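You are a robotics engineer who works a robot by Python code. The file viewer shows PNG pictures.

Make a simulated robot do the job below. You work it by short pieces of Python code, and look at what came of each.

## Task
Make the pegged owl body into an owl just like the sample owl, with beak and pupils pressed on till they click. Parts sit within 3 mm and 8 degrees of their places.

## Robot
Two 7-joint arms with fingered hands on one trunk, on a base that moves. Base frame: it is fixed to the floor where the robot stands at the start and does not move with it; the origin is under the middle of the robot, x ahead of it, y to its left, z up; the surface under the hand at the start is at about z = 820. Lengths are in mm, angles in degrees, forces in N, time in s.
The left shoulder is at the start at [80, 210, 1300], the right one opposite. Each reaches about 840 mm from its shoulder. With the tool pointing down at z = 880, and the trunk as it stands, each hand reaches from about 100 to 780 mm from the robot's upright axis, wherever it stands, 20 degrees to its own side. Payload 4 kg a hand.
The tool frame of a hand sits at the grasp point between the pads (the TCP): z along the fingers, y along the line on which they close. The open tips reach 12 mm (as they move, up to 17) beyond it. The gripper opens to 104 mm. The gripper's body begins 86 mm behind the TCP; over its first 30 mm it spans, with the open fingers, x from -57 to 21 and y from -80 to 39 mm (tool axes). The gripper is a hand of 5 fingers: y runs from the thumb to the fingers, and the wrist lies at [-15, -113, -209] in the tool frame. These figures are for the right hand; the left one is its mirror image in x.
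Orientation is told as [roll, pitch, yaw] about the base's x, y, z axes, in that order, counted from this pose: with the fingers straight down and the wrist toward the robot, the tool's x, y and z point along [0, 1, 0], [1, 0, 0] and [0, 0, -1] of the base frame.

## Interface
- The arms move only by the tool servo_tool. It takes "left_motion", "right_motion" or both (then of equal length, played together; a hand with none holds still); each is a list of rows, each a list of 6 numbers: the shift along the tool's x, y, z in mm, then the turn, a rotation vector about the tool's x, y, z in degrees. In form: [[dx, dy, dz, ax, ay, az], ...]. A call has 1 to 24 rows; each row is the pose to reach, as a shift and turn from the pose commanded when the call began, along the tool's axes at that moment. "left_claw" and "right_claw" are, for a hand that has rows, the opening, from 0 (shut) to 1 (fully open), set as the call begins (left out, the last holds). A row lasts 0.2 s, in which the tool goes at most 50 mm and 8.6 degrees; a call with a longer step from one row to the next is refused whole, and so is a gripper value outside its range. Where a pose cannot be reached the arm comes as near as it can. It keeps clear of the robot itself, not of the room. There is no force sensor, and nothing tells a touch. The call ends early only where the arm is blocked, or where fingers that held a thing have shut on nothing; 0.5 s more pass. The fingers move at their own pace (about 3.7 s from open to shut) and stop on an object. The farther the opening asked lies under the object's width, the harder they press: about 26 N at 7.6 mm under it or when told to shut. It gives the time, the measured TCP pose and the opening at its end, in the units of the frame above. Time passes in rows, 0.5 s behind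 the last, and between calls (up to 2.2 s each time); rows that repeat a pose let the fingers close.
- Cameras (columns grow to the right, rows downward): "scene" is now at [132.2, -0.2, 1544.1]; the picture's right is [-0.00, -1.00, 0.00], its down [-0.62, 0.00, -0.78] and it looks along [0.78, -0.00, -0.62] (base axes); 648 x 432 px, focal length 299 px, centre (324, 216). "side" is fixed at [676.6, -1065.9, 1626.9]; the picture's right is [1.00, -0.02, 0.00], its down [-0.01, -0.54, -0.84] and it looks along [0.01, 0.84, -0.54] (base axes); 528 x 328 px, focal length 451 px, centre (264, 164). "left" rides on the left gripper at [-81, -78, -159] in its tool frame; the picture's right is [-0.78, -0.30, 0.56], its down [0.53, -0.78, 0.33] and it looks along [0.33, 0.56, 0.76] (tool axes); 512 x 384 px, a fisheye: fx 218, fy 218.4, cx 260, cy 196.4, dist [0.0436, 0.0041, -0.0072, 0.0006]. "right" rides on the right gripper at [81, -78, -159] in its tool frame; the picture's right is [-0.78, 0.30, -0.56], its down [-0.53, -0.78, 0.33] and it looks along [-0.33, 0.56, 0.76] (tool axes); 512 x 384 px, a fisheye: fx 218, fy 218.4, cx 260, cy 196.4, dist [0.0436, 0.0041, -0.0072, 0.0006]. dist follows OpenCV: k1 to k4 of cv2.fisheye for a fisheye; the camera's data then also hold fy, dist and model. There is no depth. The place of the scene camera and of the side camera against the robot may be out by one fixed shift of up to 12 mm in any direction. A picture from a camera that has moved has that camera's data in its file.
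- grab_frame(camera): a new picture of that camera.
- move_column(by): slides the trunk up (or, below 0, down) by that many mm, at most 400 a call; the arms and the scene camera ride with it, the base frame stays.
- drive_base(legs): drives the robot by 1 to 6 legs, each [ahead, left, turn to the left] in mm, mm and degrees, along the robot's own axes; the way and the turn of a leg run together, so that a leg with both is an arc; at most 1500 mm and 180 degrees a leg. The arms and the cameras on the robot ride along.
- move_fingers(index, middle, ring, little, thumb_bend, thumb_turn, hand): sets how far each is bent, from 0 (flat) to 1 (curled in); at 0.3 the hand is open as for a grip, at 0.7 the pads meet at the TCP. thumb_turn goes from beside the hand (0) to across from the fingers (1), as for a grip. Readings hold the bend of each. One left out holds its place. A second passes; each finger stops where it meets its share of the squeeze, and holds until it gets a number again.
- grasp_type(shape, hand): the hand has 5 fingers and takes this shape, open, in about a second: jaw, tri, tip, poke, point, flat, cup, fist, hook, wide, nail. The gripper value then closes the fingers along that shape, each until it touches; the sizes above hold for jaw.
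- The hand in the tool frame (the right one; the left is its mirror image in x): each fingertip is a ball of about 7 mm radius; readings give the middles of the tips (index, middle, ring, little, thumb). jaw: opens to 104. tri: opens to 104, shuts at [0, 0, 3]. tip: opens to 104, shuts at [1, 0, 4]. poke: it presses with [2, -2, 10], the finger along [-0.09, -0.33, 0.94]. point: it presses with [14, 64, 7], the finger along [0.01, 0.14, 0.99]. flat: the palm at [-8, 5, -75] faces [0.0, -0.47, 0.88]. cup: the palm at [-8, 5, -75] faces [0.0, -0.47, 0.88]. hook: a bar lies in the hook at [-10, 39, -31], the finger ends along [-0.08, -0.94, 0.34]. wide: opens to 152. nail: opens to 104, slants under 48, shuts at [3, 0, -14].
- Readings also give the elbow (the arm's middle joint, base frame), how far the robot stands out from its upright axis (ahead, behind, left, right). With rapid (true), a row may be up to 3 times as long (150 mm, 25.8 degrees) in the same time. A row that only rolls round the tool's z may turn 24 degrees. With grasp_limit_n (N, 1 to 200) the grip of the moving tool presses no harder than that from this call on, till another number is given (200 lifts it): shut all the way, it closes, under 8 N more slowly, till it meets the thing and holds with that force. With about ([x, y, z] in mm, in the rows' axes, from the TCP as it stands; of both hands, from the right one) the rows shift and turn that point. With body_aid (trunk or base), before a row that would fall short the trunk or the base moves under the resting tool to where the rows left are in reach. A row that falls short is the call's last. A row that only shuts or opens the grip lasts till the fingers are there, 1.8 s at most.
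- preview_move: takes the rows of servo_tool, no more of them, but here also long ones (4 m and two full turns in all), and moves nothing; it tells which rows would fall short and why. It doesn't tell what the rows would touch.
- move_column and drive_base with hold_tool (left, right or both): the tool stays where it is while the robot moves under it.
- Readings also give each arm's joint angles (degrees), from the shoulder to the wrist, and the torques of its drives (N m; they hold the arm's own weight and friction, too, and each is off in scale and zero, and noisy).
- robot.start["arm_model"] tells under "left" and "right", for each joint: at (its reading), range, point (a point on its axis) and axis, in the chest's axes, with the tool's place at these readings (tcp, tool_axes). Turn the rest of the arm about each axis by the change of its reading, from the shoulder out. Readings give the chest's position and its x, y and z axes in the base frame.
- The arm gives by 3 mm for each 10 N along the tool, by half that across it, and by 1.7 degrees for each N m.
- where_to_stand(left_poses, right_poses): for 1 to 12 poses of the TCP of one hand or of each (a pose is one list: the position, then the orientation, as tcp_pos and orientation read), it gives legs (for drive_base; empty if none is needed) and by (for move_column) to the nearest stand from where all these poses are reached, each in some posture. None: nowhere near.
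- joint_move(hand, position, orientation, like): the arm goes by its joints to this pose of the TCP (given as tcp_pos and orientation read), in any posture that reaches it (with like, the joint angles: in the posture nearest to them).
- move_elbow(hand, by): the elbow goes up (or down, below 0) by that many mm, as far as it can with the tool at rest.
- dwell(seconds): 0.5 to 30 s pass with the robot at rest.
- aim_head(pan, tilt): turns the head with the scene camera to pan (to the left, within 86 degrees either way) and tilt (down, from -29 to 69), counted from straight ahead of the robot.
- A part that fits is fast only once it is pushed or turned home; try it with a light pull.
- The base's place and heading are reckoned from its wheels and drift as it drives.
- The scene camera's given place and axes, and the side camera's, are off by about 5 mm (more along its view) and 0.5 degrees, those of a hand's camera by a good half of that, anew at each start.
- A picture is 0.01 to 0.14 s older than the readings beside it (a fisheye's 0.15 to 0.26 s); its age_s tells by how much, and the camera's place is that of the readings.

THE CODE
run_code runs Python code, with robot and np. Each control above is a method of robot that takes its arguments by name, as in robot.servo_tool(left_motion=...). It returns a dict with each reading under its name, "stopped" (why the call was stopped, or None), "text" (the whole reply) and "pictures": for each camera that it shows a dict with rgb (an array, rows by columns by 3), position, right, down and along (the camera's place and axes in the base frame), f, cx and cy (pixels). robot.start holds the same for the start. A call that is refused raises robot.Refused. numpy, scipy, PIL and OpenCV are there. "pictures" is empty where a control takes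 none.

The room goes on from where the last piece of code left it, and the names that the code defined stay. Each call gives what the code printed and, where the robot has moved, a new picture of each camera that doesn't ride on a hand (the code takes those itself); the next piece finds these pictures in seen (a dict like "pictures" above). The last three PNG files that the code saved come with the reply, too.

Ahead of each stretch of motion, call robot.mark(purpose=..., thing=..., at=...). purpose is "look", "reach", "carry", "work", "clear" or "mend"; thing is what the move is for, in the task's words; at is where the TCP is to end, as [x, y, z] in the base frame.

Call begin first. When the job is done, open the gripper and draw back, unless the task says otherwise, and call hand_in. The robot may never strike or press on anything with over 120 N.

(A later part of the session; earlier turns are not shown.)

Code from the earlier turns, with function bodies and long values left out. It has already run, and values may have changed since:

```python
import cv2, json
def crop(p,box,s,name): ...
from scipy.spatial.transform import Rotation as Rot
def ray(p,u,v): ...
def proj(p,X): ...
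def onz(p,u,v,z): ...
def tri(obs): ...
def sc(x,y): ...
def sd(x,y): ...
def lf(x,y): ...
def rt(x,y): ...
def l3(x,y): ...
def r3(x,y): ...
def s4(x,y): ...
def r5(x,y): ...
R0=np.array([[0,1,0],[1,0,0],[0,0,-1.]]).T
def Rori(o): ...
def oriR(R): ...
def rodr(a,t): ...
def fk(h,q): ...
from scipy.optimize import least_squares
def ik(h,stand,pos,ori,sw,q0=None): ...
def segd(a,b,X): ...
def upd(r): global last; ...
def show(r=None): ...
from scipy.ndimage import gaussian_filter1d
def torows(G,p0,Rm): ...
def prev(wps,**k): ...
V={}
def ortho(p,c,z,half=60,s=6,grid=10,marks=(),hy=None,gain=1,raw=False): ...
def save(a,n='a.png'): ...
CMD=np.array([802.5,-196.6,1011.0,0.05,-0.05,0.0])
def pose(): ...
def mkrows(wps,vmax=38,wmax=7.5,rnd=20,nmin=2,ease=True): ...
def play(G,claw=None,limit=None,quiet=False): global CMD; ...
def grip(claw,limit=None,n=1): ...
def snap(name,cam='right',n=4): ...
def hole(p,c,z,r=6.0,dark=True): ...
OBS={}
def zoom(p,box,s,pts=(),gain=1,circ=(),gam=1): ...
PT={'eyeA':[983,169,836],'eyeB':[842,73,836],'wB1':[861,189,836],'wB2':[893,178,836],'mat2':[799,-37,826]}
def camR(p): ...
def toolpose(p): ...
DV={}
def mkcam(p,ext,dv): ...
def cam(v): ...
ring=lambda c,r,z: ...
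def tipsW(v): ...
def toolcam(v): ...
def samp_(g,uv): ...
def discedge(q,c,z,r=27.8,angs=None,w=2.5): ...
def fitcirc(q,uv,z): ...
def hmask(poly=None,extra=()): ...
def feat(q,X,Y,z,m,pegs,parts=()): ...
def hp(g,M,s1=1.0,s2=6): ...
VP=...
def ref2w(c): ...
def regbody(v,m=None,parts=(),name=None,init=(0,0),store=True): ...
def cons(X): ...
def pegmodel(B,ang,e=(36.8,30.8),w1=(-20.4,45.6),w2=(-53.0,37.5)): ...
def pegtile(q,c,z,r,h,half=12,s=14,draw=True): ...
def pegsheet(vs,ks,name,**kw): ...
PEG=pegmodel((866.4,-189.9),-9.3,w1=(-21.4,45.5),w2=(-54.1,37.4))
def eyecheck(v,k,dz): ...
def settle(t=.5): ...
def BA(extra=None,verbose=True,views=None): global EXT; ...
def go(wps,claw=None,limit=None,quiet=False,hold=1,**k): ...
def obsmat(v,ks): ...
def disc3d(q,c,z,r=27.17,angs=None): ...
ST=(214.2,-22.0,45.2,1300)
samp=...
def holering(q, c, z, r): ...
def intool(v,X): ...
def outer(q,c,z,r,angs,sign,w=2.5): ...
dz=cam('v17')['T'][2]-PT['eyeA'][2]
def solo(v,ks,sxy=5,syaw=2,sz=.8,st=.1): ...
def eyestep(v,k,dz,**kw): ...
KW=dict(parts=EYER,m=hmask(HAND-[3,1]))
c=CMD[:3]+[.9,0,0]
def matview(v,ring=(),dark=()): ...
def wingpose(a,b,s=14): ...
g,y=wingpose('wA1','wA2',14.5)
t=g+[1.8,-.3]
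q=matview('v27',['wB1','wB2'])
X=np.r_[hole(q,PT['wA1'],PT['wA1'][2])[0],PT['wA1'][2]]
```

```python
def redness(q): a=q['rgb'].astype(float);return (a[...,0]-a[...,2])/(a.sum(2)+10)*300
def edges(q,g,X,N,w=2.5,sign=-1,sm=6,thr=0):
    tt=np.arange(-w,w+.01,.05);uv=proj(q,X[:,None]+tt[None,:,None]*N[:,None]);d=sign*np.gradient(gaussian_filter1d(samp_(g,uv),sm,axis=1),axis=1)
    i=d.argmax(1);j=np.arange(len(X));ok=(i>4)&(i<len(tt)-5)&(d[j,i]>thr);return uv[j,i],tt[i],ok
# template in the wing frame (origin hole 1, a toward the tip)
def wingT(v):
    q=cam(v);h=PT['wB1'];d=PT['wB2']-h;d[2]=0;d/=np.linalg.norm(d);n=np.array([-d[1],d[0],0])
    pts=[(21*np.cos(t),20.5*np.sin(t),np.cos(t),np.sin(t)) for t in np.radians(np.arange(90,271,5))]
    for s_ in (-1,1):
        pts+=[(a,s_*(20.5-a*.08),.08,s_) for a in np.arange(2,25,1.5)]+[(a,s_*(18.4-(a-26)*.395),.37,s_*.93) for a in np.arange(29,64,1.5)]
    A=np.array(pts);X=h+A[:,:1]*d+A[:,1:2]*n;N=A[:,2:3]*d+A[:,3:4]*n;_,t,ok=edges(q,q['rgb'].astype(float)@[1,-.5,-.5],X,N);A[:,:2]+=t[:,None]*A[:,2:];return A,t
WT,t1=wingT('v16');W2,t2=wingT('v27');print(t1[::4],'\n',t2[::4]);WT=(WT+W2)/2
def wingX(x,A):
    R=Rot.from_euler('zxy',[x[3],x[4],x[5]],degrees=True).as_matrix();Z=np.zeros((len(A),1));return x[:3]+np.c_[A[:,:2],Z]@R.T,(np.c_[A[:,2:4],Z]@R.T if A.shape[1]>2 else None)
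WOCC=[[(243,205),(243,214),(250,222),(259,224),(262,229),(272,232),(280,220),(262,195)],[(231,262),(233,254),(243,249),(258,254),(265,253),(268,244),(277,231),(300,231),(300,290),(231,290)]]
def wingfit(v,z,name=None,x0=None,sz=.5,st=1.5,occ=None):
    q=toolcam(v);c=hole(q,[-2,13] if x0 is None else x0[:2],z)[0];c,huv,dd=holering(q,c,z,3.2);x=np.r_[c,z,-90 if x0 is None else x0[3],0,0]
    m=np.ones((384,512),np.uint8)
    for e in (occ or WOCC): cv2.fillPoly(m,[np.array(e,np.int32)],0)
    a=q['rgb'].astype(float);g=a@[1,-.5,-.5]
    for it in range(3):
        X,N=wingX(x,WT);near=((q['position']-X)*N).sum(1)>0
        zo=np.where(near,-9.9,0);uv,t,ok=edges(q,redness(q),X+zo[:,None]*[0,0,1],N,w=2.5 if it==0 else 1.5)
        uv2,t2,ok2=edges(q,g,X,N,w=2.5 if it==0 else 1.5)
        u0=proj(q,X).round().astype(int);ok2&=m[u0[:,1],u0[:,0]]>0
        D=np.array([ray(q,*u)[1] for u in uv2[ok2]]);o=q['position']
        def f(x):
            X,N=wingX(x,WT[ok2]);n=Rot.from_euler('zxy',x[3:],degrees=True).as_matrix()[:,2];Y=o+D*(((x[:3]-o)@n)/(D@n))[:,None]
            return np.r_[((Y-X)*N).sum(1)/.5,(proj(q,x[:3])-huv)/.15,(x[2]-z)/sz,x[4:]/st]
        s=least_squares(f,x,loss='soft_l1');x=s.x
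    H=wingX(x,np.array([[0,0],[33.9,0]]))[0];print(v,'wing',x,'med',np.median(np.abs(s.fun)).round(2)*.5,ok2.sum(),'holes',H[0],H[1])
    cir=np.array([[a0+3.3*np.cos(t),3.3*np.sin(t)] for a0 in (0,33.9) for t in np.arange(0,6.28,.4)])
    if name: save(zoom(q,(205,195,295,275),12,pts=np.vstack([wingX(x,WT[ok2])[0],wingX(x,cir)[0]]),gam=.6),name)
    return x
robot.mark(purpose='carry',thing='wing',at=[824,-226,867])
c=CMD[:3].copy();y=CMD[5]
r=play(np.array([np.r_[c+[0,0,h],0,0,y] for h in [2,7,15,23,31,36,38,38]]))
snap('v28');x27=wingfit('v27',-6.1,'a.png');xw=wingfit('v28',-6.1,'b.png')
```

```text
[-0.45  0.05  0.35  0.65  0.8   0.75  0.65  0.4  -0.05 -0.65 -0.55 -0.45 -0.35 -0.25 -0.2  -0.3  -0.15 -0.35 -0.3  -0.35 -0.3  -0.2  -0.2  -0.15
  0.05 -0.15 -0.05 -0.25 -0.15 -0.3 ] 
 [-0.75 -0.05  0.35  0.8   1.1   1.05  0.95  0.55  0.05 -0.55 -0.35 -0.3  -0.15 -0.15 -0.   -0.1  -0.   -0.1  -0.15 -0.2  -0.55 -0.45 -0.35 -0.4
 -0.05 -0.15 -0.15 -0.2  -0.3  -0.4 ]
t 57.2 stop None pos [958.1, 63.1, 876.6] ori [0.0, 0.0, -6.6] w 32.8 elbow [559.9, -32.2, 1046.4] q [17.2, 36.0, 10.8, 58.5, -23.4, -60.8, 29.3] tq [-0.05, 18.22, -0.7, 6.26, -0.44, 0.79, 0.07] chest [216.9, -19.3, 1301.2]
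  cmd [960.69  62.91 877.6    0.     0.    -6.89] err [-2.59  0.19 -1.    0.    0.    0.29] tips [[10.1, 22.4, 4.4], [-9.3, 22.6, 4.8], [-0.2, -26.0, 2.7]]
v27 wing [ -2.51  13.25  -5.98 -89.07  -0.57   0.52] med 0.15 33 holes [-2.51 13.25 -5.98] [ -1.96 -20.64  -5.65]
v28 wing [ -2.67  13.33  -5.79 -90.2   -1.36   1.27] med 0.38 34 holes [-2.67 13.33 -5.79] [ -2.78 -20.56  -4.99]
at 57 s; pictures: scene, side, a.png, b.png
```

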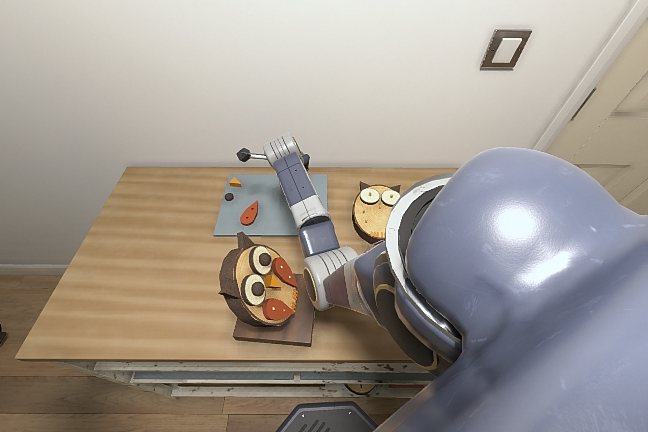

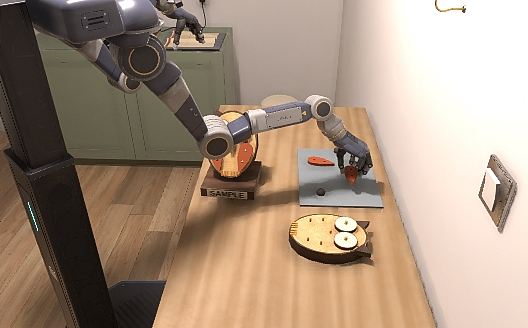

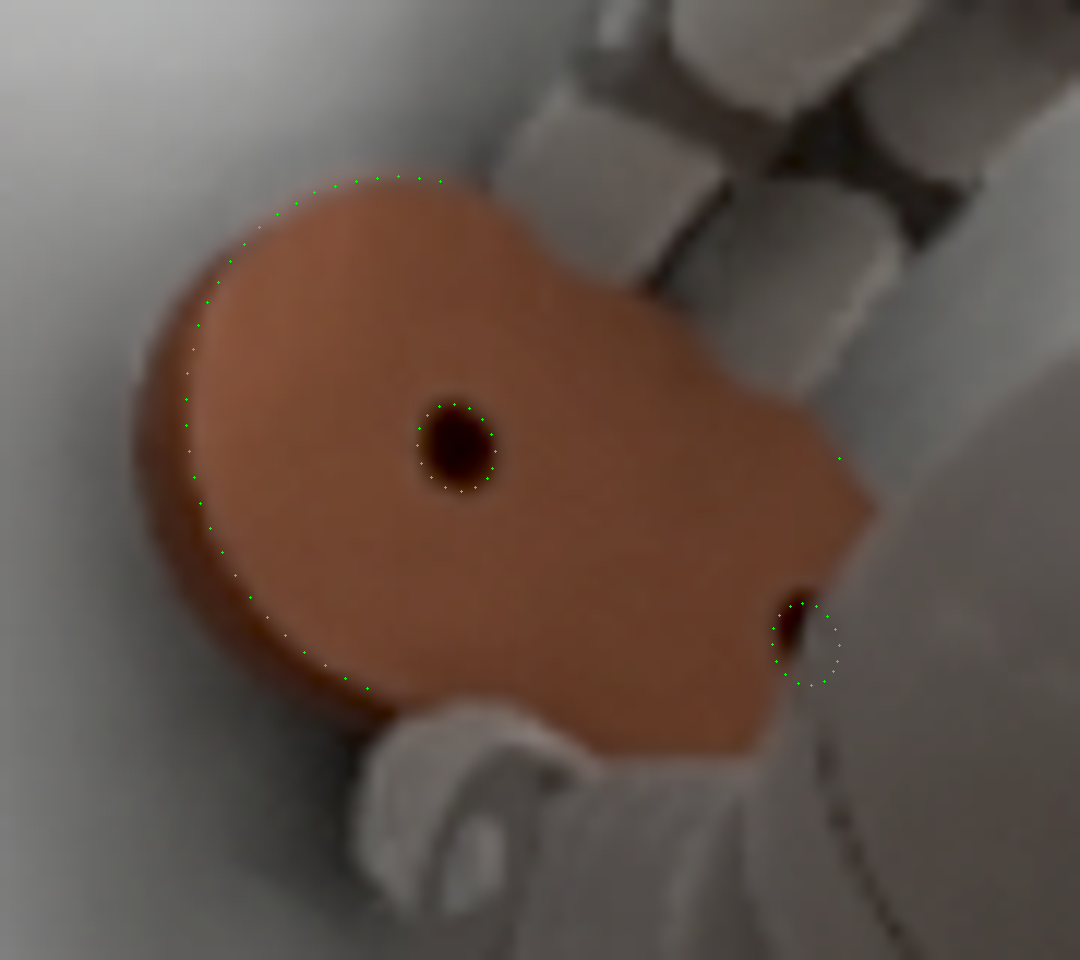

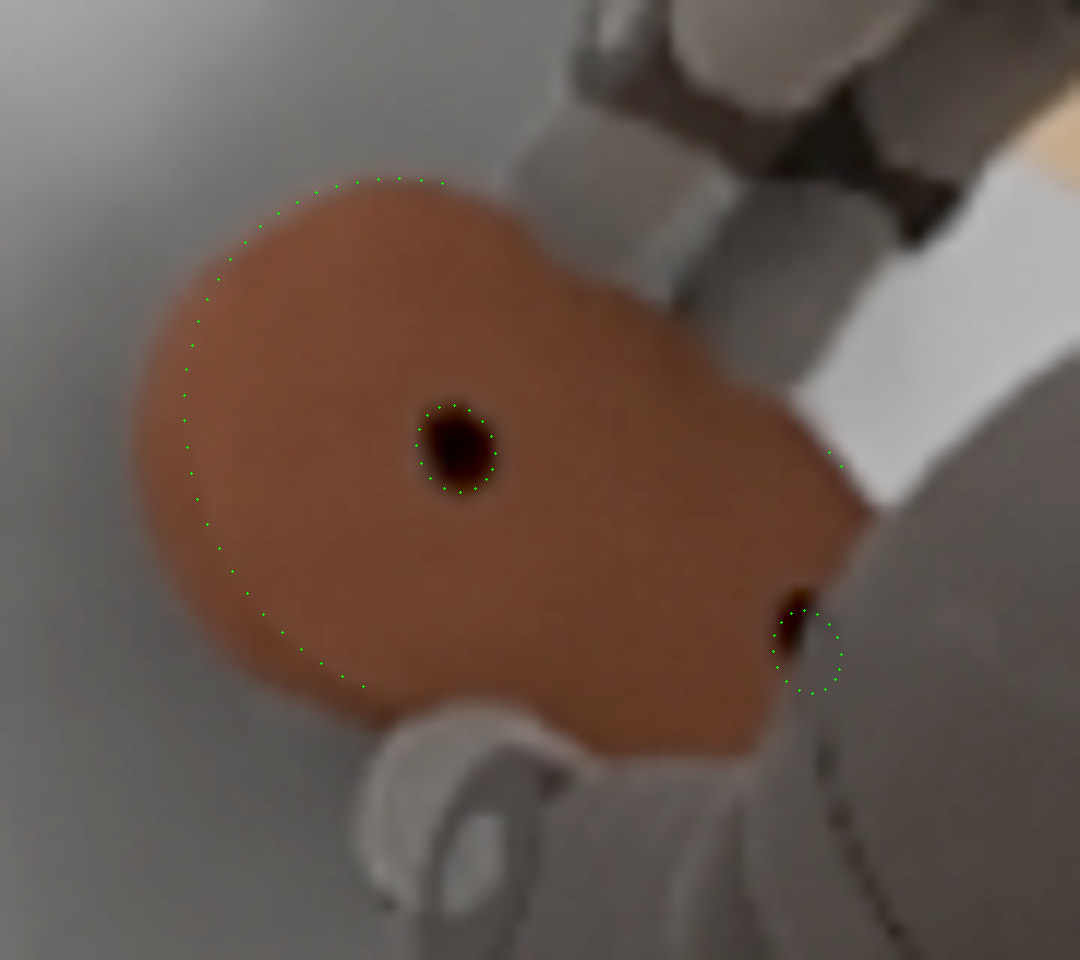

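```python
def wingfit(v,z,name=None,c0=(-2,13),a0=-88,arc=(-5,105)):
    q=toolcam(v);c=hole(q,c0,z)[0];c,huv,dd=holering(q,c,z,3.2);g=q['rgb'].astype(float)@[.6,.3,.1];a=a0
    th=np.radians(np.arange(arc[0],arc[1],6));N=np.c_[np.cos(th),np.sin(th),0*th]
    _,t1,ok1=edges(q,g,np.r_[c,z]+3.2*N,N,w=1.8,sign=1,sm=4)
    for it in range(3):
        c2=lambda a:c+33.9*np.array([np.cos(np.radians(a)),np.sin(np.radians(a))])
        _,t2,ok2=edges(q,g,np.r_[c2(a),z]+3.2*N,N,w=1.8,sign=1,sm=4);ok=ok1&ok2
        dlt=np.linalg.lstsq(N[ok,:2],(t2-t1)[ok],rcond=None)[0];h2=c2(a)+dlt;a=np.degrees(np.arctan2(*(h2-c)[::-1]))
    x=np.r_[c,z,a,0,0];A=WT[(WT[:,0]>28)&(WT[:,0]<36)&(WT[:,1]>0)];X,Nn=wingX(x,A);_,tt,ok=edges(q,redness(q),X,Nn)
    print(v,'hole1',c,'hole2',h2,'dist',np.linalg.norm(h2-c).round(2),'ang',round(a,2),'taper edge',tt)
    cir=np.array([[a_+3.3*np.cos(t),3.3*np.sin(t)] for a_ in (0,33.9) for t in np.arange(0,6.28,.4)])
    if name: save(zoom(q,(205,195,295,275),12,pts=np.vstack([wingX(x,WT)[0],wingX(x,WT)[0][15:37]-[0,0,9.7],wingX(x,cir)[0]]),gam=.6),name)
    return x
x27=wingfit('v27',-6.1);xw=wingfit('v28',-6.1,'b.png')
def wingtarget(x,side):
    a,b=ref2w(PEG[side+'1']),ref2w(PEG[side+'2']);yaw=np.degrees(np.arctan2(*(b-a)[1::-1]))-x[3];yaw=(yaw+180)%360-180
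    m=wingX(x,np.array([[16.95,0]]))[0][0];return ((a+b)/2-Rori([0,0,yaw])@R0.T@m)[:2],yaw,np.linalg.norm(b-a)
t,yw,dd=wingtarget(xw,'R');print(t,yw,dd)
for sw in (-20,0): q_,d_,E,W=ik('right',ST,[*t,880],[0,0,yw],sw,[50,40,0,60,-30,-90,90]);print(sw,q_.round(),round(d_),E.round(),W.round(),round(segd(E,W,samp)))
w=[([940,30,915],-25),([*(t+[1.7,.2]),915],yw),([*(t+[1.7,.2]),885],yw)]
print(prev(w))
```

```text
v27 hole1 [-2.45 13.14] hole2 [ -0.66 -21.03] dist 34.21 ang -86.99 taper edge [-0.2  -0.35 -0.7  -0.9  -1.25]
v28 hole1 [-2.62 13.03] hole2 [ -0.6  -20.99] dist 34.08 ang -86.61 taper edge [-1.55 -1.6  -1.7  -1.7  -1.85]
[ 823.06 -227.16] -116.56489864192326 33.92609332528409
-20 [  28.   35.   32.   64.  -55. -103.  100.] 488 [ 570.  -55. 1046.] [ 860. -119. 1089.] 153
0 [  46.   32.   -0.   64.  -35. -110.  107.] 488 [ 564. -115. 1037.] [ 860. -119. 1089.] 202
every row is in reach
right fingertips at the last pose, as now bent (base frame): [[821.0, -251.0, 881.0], [805.0, -243.0, 881.0], [803.0, -212.0, 950.0], [793.0, -205.0, 955.0], [835.0, -204.0, 882.0]]
at 57 s; pictures: scene, side, b.png
```

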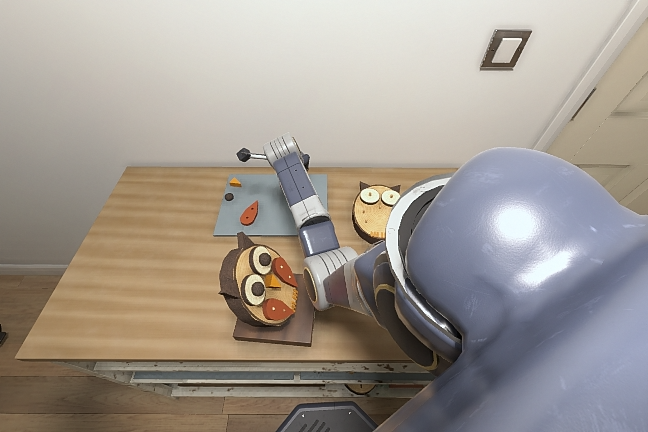

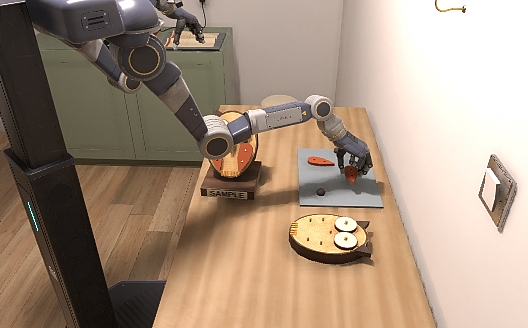

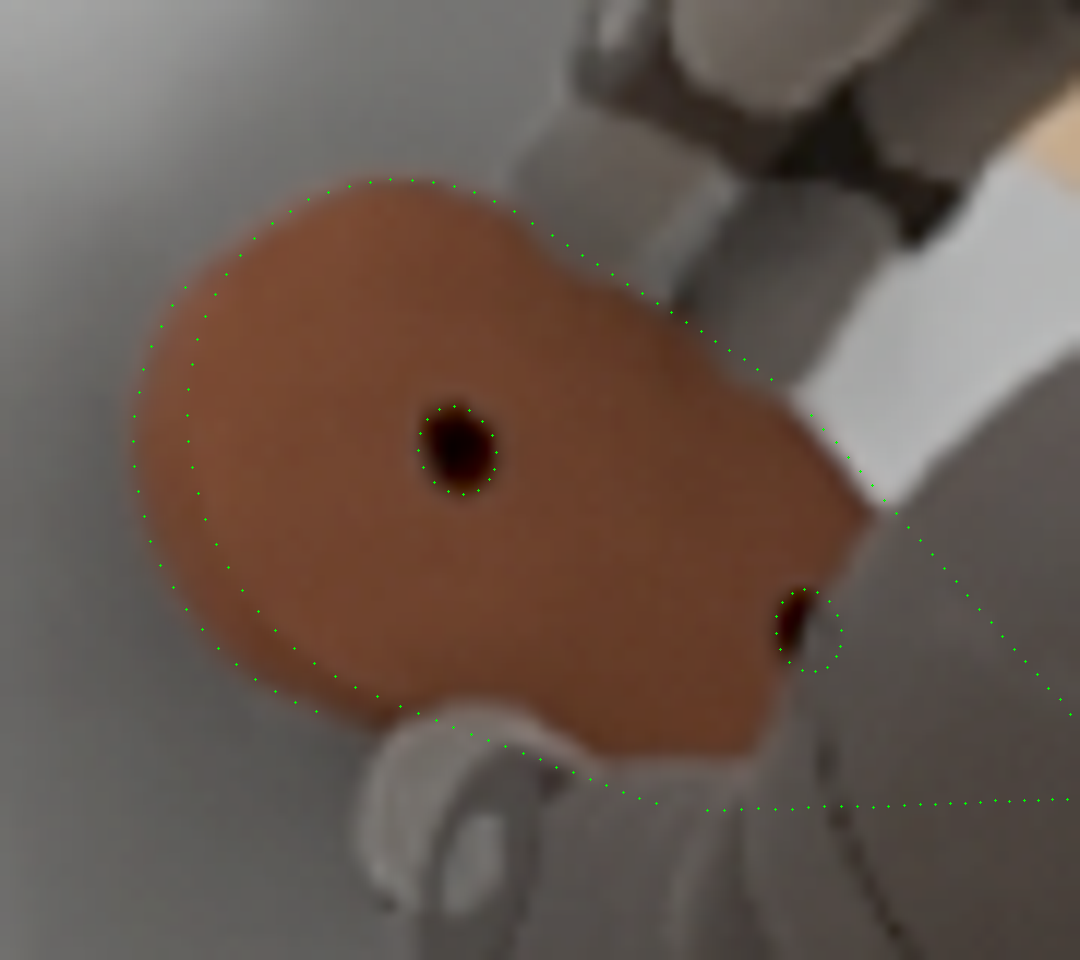

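```python
xw[3]=-87.2;t,yw,dd=wingtarget(xw,'R');t=t+[1.7,.2]
G=mkrows([([940,30,912],-25),([*t,912],yw),([*t,897],yw)],rnd=8)
G=np.vstack([G,[[*t,z,0,0,yw] for z in (890,885,883,882.5)]]);print(len(G))
r=play(G)
snap('v29');crop(V['v29'],(0,0,512,384),2,'c.png')
```

```text
21
t 61.7 stop None pos [822.1, -227.8, 883.1] ori [-0.1, 0.2, -115.7] w 32.8 elbow [566.0, -59.7, 1043.8] q [28.3, 34.7, 31.0, 65.4, -53.7, -103.4, 98.2] tq [0.67, 16.27, -1.37, 4.84, -1.06, -0.07, 0.03] chest [216.7, -19.1, 1300.0]
  cmd [ 824.73 -227.09  882.5     0.      0.   -115.98] err [-2.63 -0.71  0.6  -0.1   0.2   0.28] tips [[10.1, 22.4, 4.4], [-9.3, 22.6, 4.8], [0.7, -26.5, 2.2]]
at 62 s; pictures: scene, side, c.png
```

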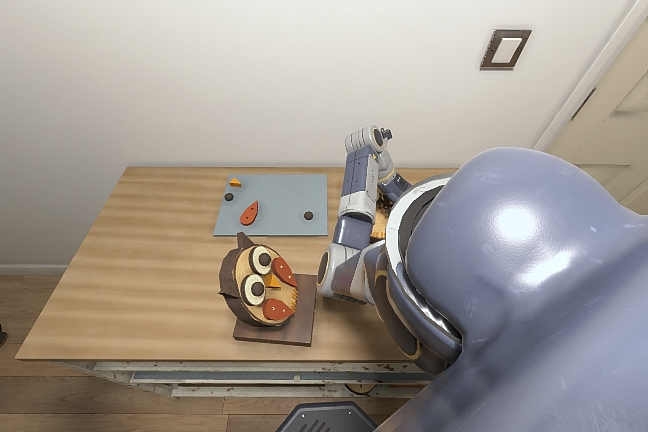

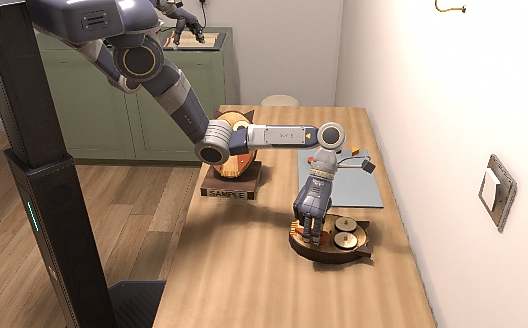

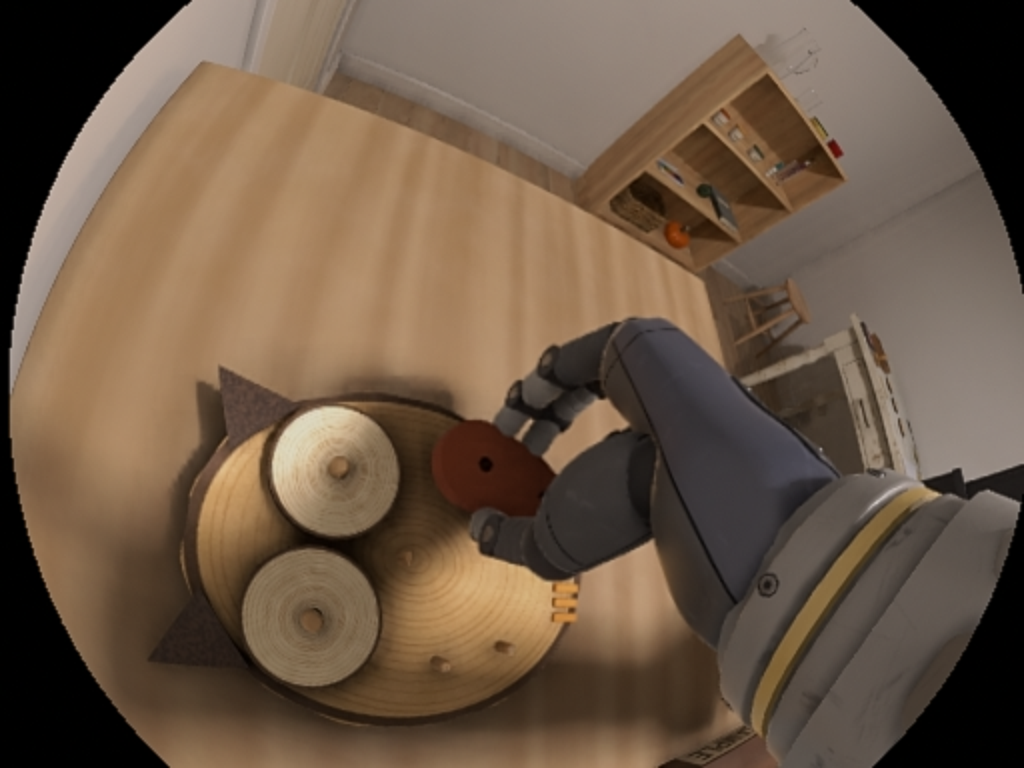

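```python
HW=np.array([(512,384),(512,100),(300,140),(262,165),(240,195),(222,210),(211,232),(220,254),(231,262),(234,280),(262,290),(300,297),(345,330),(345,384)],np.int32)
EYES=[(ref2w(PEG[k]),31.5,11) for k in ('ER','EL')]
KW=dict(parts=EYES,m=hmask(HW))
def wingcheck(v,side,x):
    q=cam(v);H=wingX(x,np.array([[0,0],[33.9,0]]))[0];Wd=q['T']+H@R0@q['R'].T;Pg=np.array([ref2w(PEG[side+i]) for i in '12']);D=(Pg-Wd)[:,:2]
    an=lambda A:np.degrees(np.arctan2(*(A[1]-A[0])[1::-1]));da=(an(Pg)-an(Wd)+180)%360-180
    print('T',q['T'],oriR(q['R']),'top z',Wd[:,2],'move',D[0],D[1],'mean',D.mean(0),'dyaw',round(da,2));return D.mean(0),da
regbody('v29',name='b.png',**KW);solo('v29',list(VP));regbody('v29',**KW);q=solo('v29',list(VP))
x=wingfit('v29',-6.1,'c.png');x[3]-=.5;d,da=wingcheck('v29','R',x)
save(ortho(q,[870,-190],PT['b0'][2],half=100,hy=85,s=6,grid=20,gain=1.6,marks=[(*ref2w(c)[:2],2.8) for c in PEG.values()]),'a.png')
def pegsheet(vs,ks,name,**kw):
    save(np.vstack([np.hstack([pegtile(cam(v),ref2w(PEG[k]),PT['b0'][2],3.5 if k[0]=='E' else 2.75,20 if k[0]=='E' else 10,**kw) for k in ks]) for v in vs]),name)
solo('v8',list(VP));solo('v21',list(VP))
pegsheet(['v29','v8','v21'],['L1','L2','R1','R2','B'],'b.png',half=10)
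for k in ['EL','ER']: print(k,fitcirc(q,discedge(q,ref2w(PEG[k]),860),860),ref2w(PEG[k]))
```

```text
v29 reg [ 2.03 -1.84 -0.06  0.72] ncc 0.777 n 8663
solo v29 [-1.86  2.07  1.45  0.01 -0.01 -0.37] cost 2.0 5 T-cmd [-3.56  1.9   0.62]
v29 reg [ 0.2   0.08  0.74 -0.27] ncc 0.779 n 8785
solo v29 [-1.87  2.    1.39  0.01 -0.01 -0.18] cost 1.9 5 T-cmd [-3.58  1.83  0.56]
v29 hole1 [-2.55 13.37] hole2 [ -0.89 -21.53] dist 34.94 ang -87.28 taper edge [-1.5  -1.35 -1.4  -1.7  -1.65]
T [ 821.15 -225.26  883.06] [  -0.03    0.07 -115.91] top z [876.96 876.98] move [ 1.6  -1.85] [ 1.46 -2.12] mean [ 1.53 -1.98] dyaw 0.51
solo v8 [-1.08  0.25  0.4   0.02 -0.01 -0.01] cost 0.4 7 T-cmd [-0.58 -1.32 -2.06]
solo v21 [-0.88 -0.47  1.11 -0.02  0.02  0.01] cost 1.2 7 T-cmd [-1.5  -0.04 -0.31]
EL (array([ 906.21, -164.98,   27.32]), np.float64(0.07), 60) [ 906.15 -164.15  850.08]
ER (array([ 896.09, -225.22,   27.31]), np.float64(0.07), 60) [ 896.14 -225.44  850.08]
at 62 s; pictures: c.png, a.png, b.png
```

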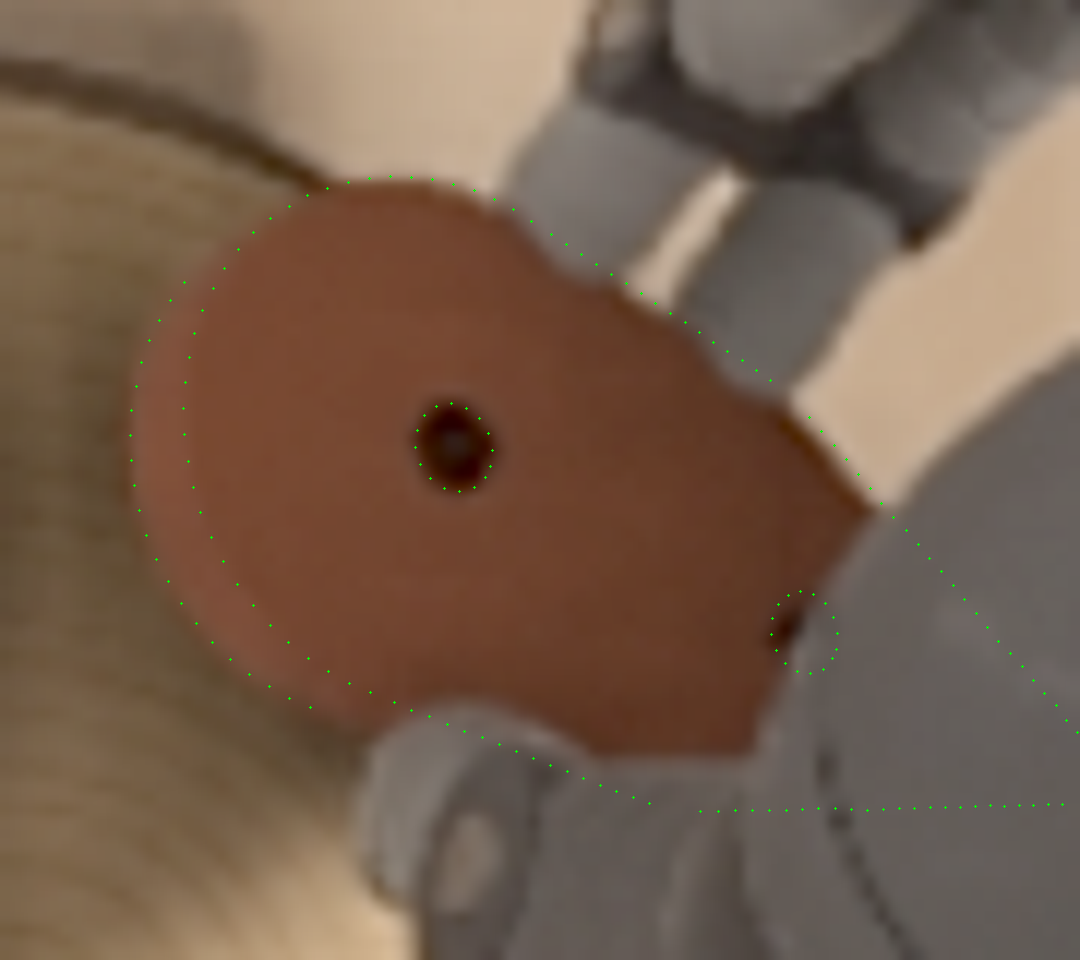

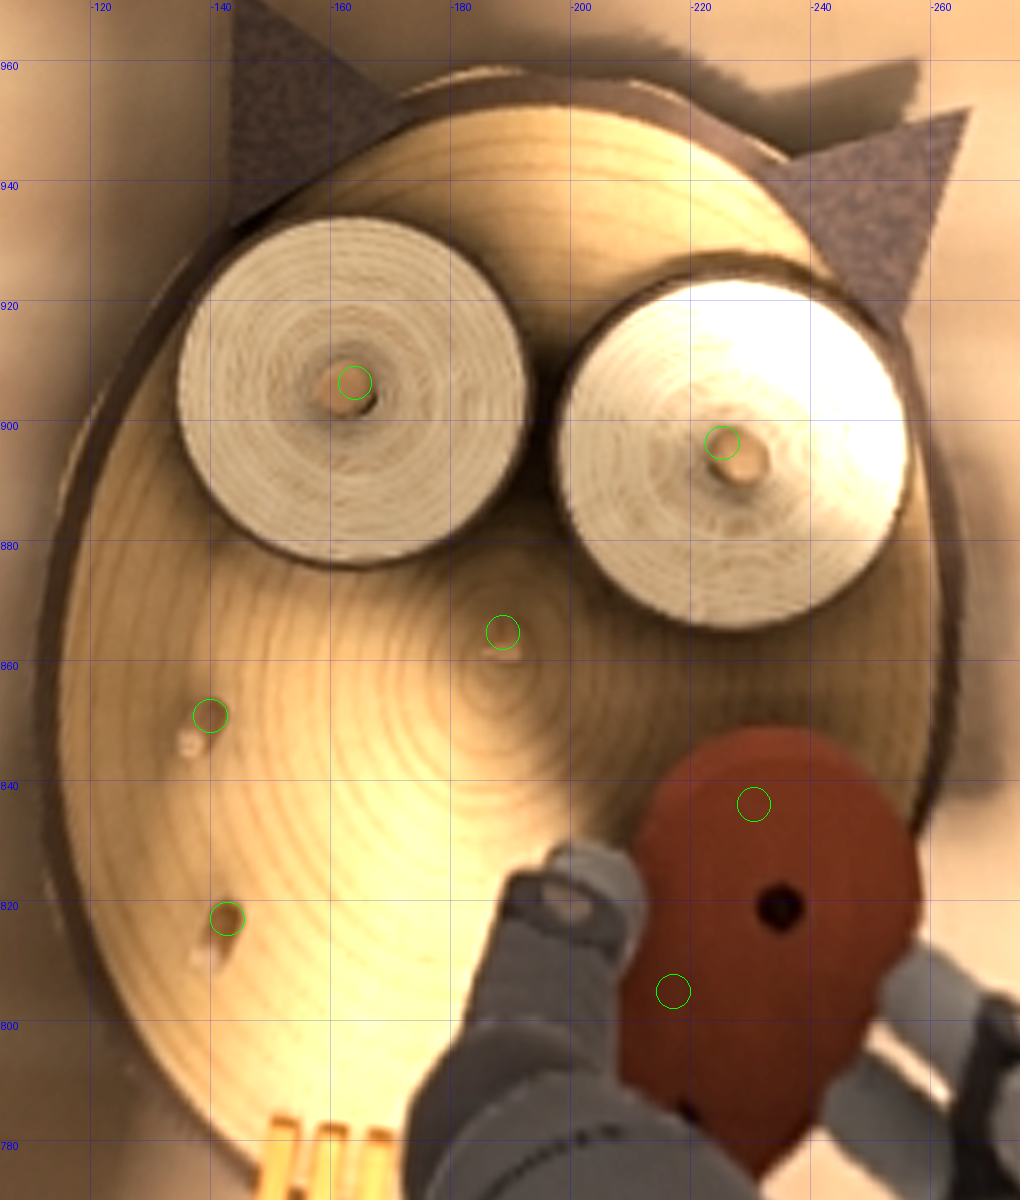

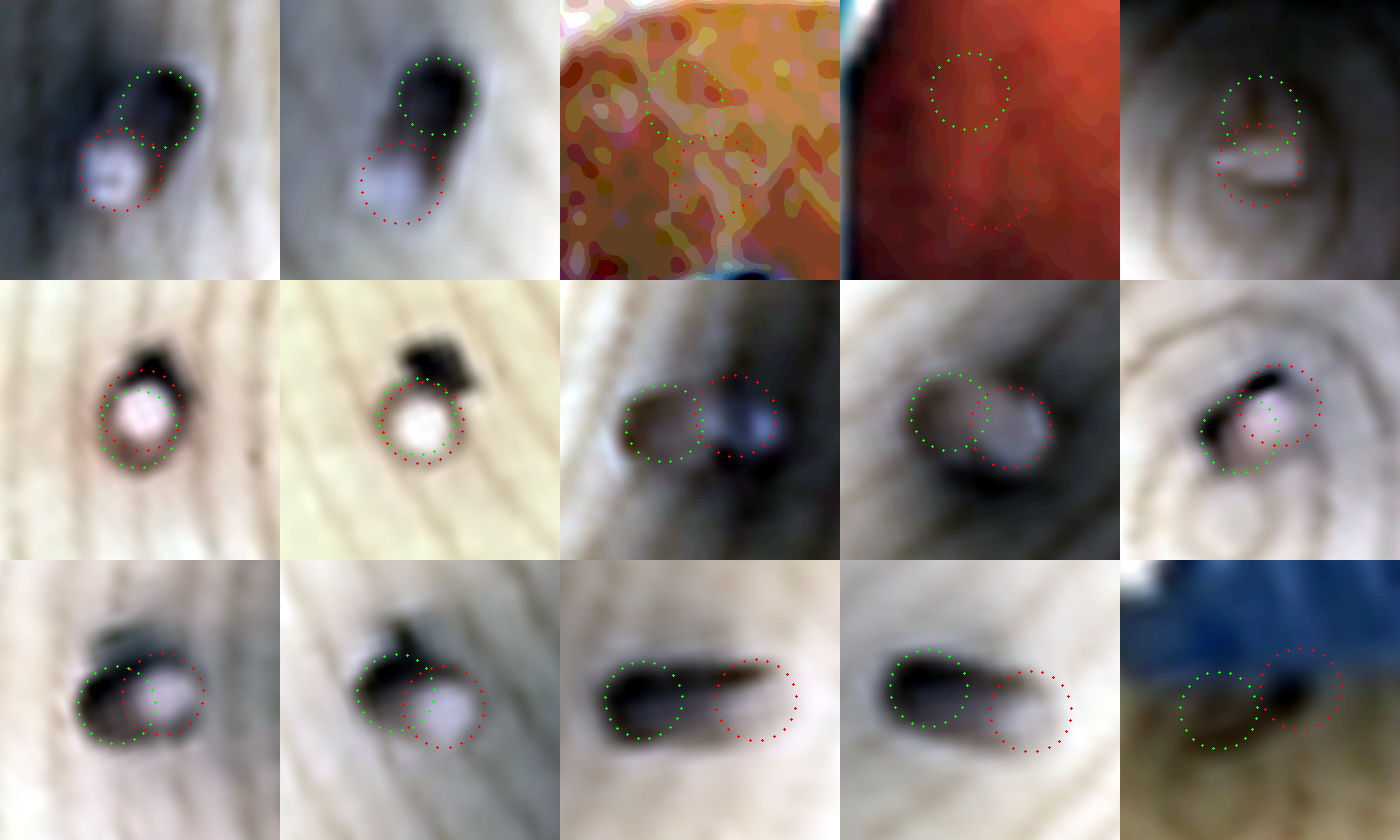

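```python
c=CMD[:3]+[1.5,-1.9,0];yw=CMD[5]+.3
r=play(np.array([np.r_[c+[0,0,-h],0,0,yw] for h in [.5,2,3.5,4.5,4.5]]))
def wingstep(v,side,z,name='a.png',da=-.4,**k):
    snap(v);DV[v]=np.r_[DV[list(DV)[-1]][:2],0,0,0,0];regbody(v,**KW);solo(v,list(VP));x=wingfit(v,z,name,**k);x[3]+=da;return wingcheck(v,side,x)
d,da=wingstep('v30','R',-6.1)
```

```text
t 63.1 stop None pos [825.1, -228.2, 877.5] ori [-0.1, 0.2, -115.7] w 32.8 elbow [567.2, -56.6, 1046.0] q [28.7, 34.9, 31.0, 64.3, -53.6, -102.5, 98.7] tq [0.14, 15.39, -1.42, 5.05, -1.02, -0.16, 0.05] chest [216.7, -19.2, 1300.0]
  cmd [ 826.23 -228.99  878.      0.      0.   -115.68] err [-1.13  0.79 -0.5  -0.1   0.2  -0.02] tips [[10.1, 22.4, 4.4], [-9.3, 22.6, 4.8], [0.7, -26.5, 2.2]]
v30 reg [-0.47  0.73  0.44  0.21] ncc 0.8 n 8443
solo v30 [-1.26  1.41  0.56 -0.   -0.   -0.08] cost 0.4 5 T-cmd [-2.38  1.34 -0.44]
v30 hole1 [-2.52 13.36] hole2 [ -0.62 -21.6 ] dist 35.01 ang -86.89 taper edge [-1.7  -1.55 -1.55 -1.75 -1.75]
T [ 823.85 -227.65  877.56] [   0.06    0.08 -115.79] top z [871.48 871.44] move [-1.08  0.54] [-1.08  0.61] mean [-1.08  0.57] dyaw -0.1
at 63 s; pictures: scene, side, a.png
```

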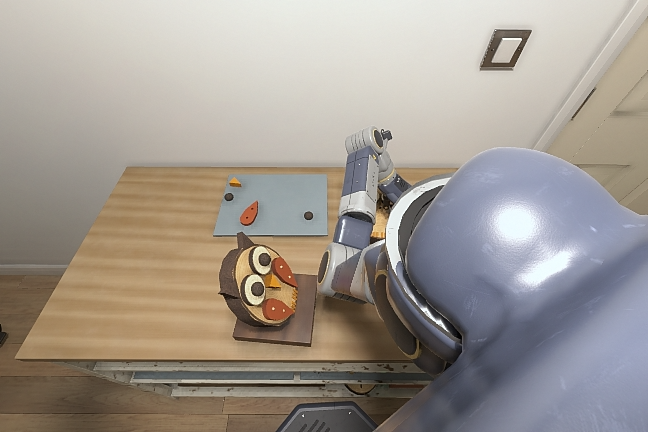

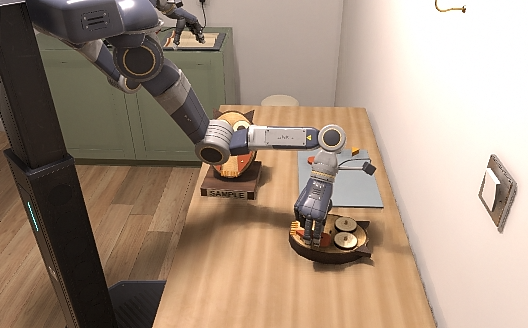

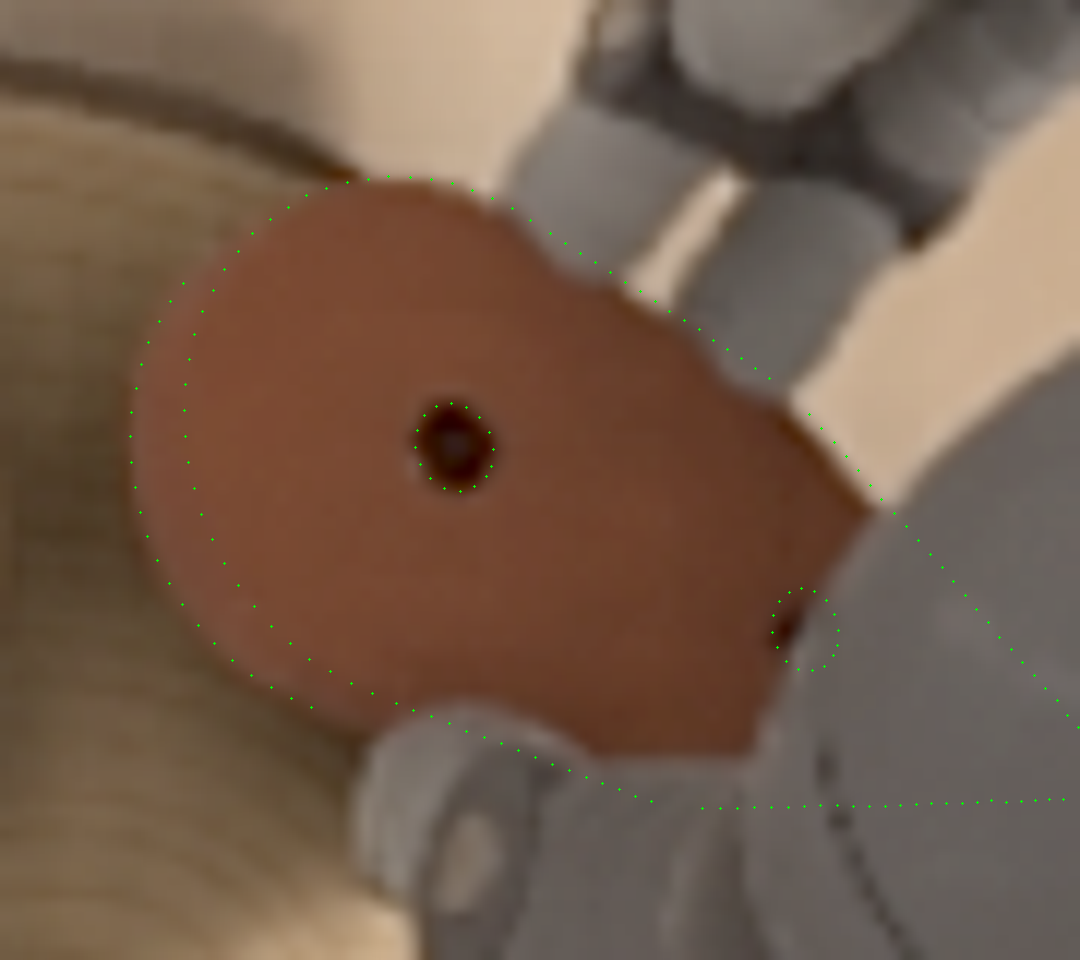

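```python
c=CMD[:3]+[-.95,.45,0];yw=CMD[5]+.5
r=play(np.array([np.r_[c+[0,0,-h],0,0,yw] for h in [.2,1,2.3,3.7,5,5]]))
d,da=wingstep('v31','R',-6.1)
```

```text
t 64.4 stop None pos [822.1, -227.4, 871.3] ori [-0.1, 0.0, -115.2] w 32.5 elbow [563.5, -57.2, 1043.4] q [28.5, 34.3, 31.0, 63.9, -53.4, -101.8, 99.0] tq [0.55, 16.45, -1.46, 4.69, -0.97, -0.11, 0.09] chest [216.7, -19.3, 1300.0]
  cmd [ 825.28 -228.54  873.      0.      0.   -115.18] err [-3.18  1.14 -1.7  -0.1   0.   -0.02] tips [[10.1, 22.4, 4.4], [-9.3, 22.6, 4.8], [0.7, -26.5, 2.2]]
v31 reg [0.04 0.85 0.14 0.48] ncc 0.789 n 8357
solo v31 [-1.15  0.74  0.93  0.03 -0.01 -0.24] cost 3.9 5 T-cmd [-3.41  2.01  0.15]
v31 hole1 [-2.36 13.28] hole2 [ -0.86 -21.52] dist 34.83 ang -87.52 taper edge [-1.6  -1.55 -1.85 -1.9  -1.75]
T [ 821.87 -226.53  873.15] [  -0.07    0.09 -115.35] top z [867.04 867.08] move [ 1.02 -0.58] [ 0.97 -0.62] mean [ 1.  -0.6] dyaw 0.09
at 64 s; pictures: scene, side, a.png
```

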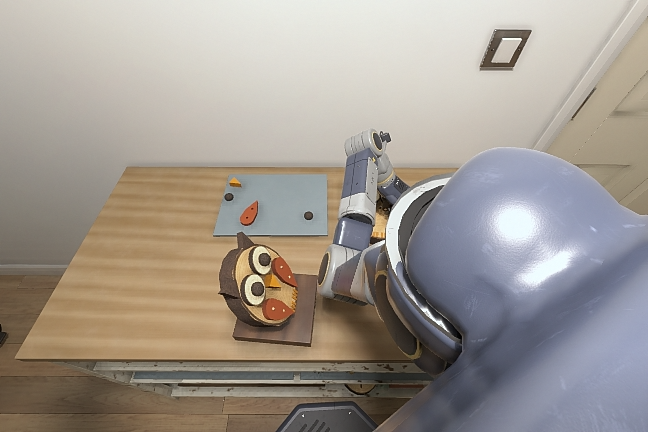

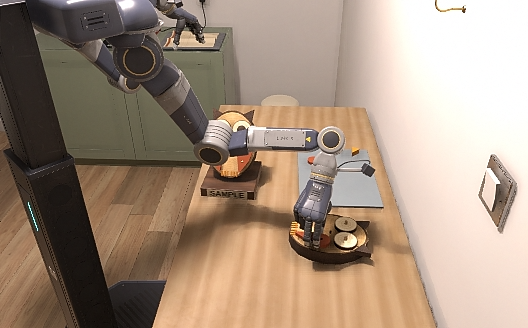

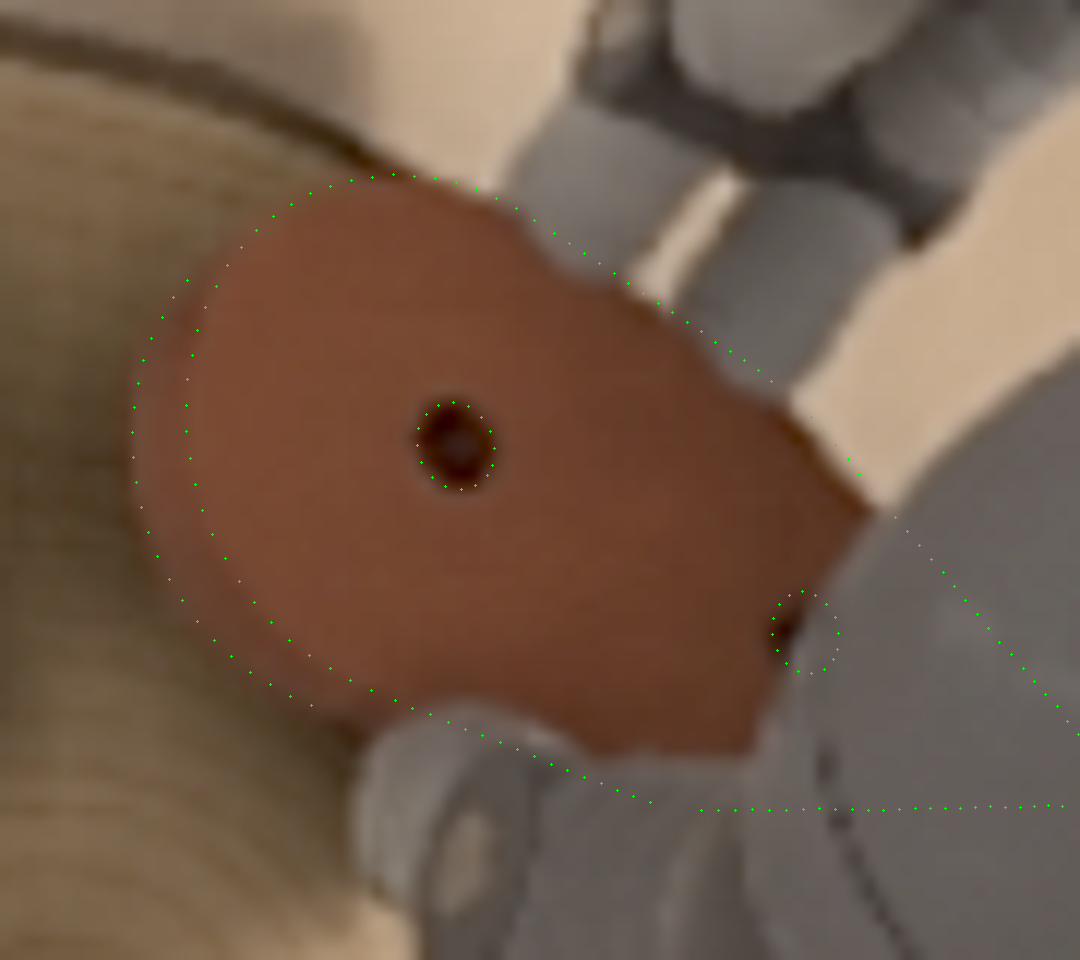

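```python
c=CMD[:3]+[.4,-.25,0];yw=CMD[5]
r=play(np.array([np.r_[c+[0,0,-h],0,0,yw] for h in [1,3,5,6.5,7.2,7.2]]))
d,da=wingstep('v32','R',-6.1)
s=snap('sd','side',n=4);save(zoom(s,(280,195,380,275),10),'b.png')
```

```text
t 65.7 stop None pos [823.8, -229.9, 866.8] ori [0.0, 0.0, -115.2] w 31.9 elbow [563.5, -57.7, 1041.3] q [28.7, 34.3, 31.1, 62.7, -53.2, -100.7, 99.9] tq [0.23, 14.64, -1.05, 4.05, -0.48, -0.11, 0.03] chest [215.4, -20.1, 1300.0]
  cmd [ 825.68 -228.79  865.8     0.      0.   -115.18] err [-1.88 -1.11  1.    0.    0.   -0.02] tips [[10.1, 22.4, 4.4], [-9.3, 22.6, 4.8], [0.0, -26.3, 3.4]]
v32 reg [ 0.02 -0.5   0.29  0.54] ncc 0.785 n 8075
solo v32 [-1.12  1.49  0.83 -0.01 -0.   -0.26] cost 1.5 5 T-cmd [-2.85  1.75 -0.  ]
v32 hole1 [-4.22 12.13] hole2 [  1.46 -20.76] dist 33.37 ang -80.19 taper edge [-1.95 -2.   -2.05 -2.05 -2.  ]
T [ 822.83 -227.04  865.8 ] [   0.13   -0.03 -115.48] top z [859.72 859.65] move [ 0.3  -2.19] [1.68 1.78] mean [ 0.99 -0.21] dyaw -7.11
at 66 s; pictures: scene, side, a.png, b.png
```

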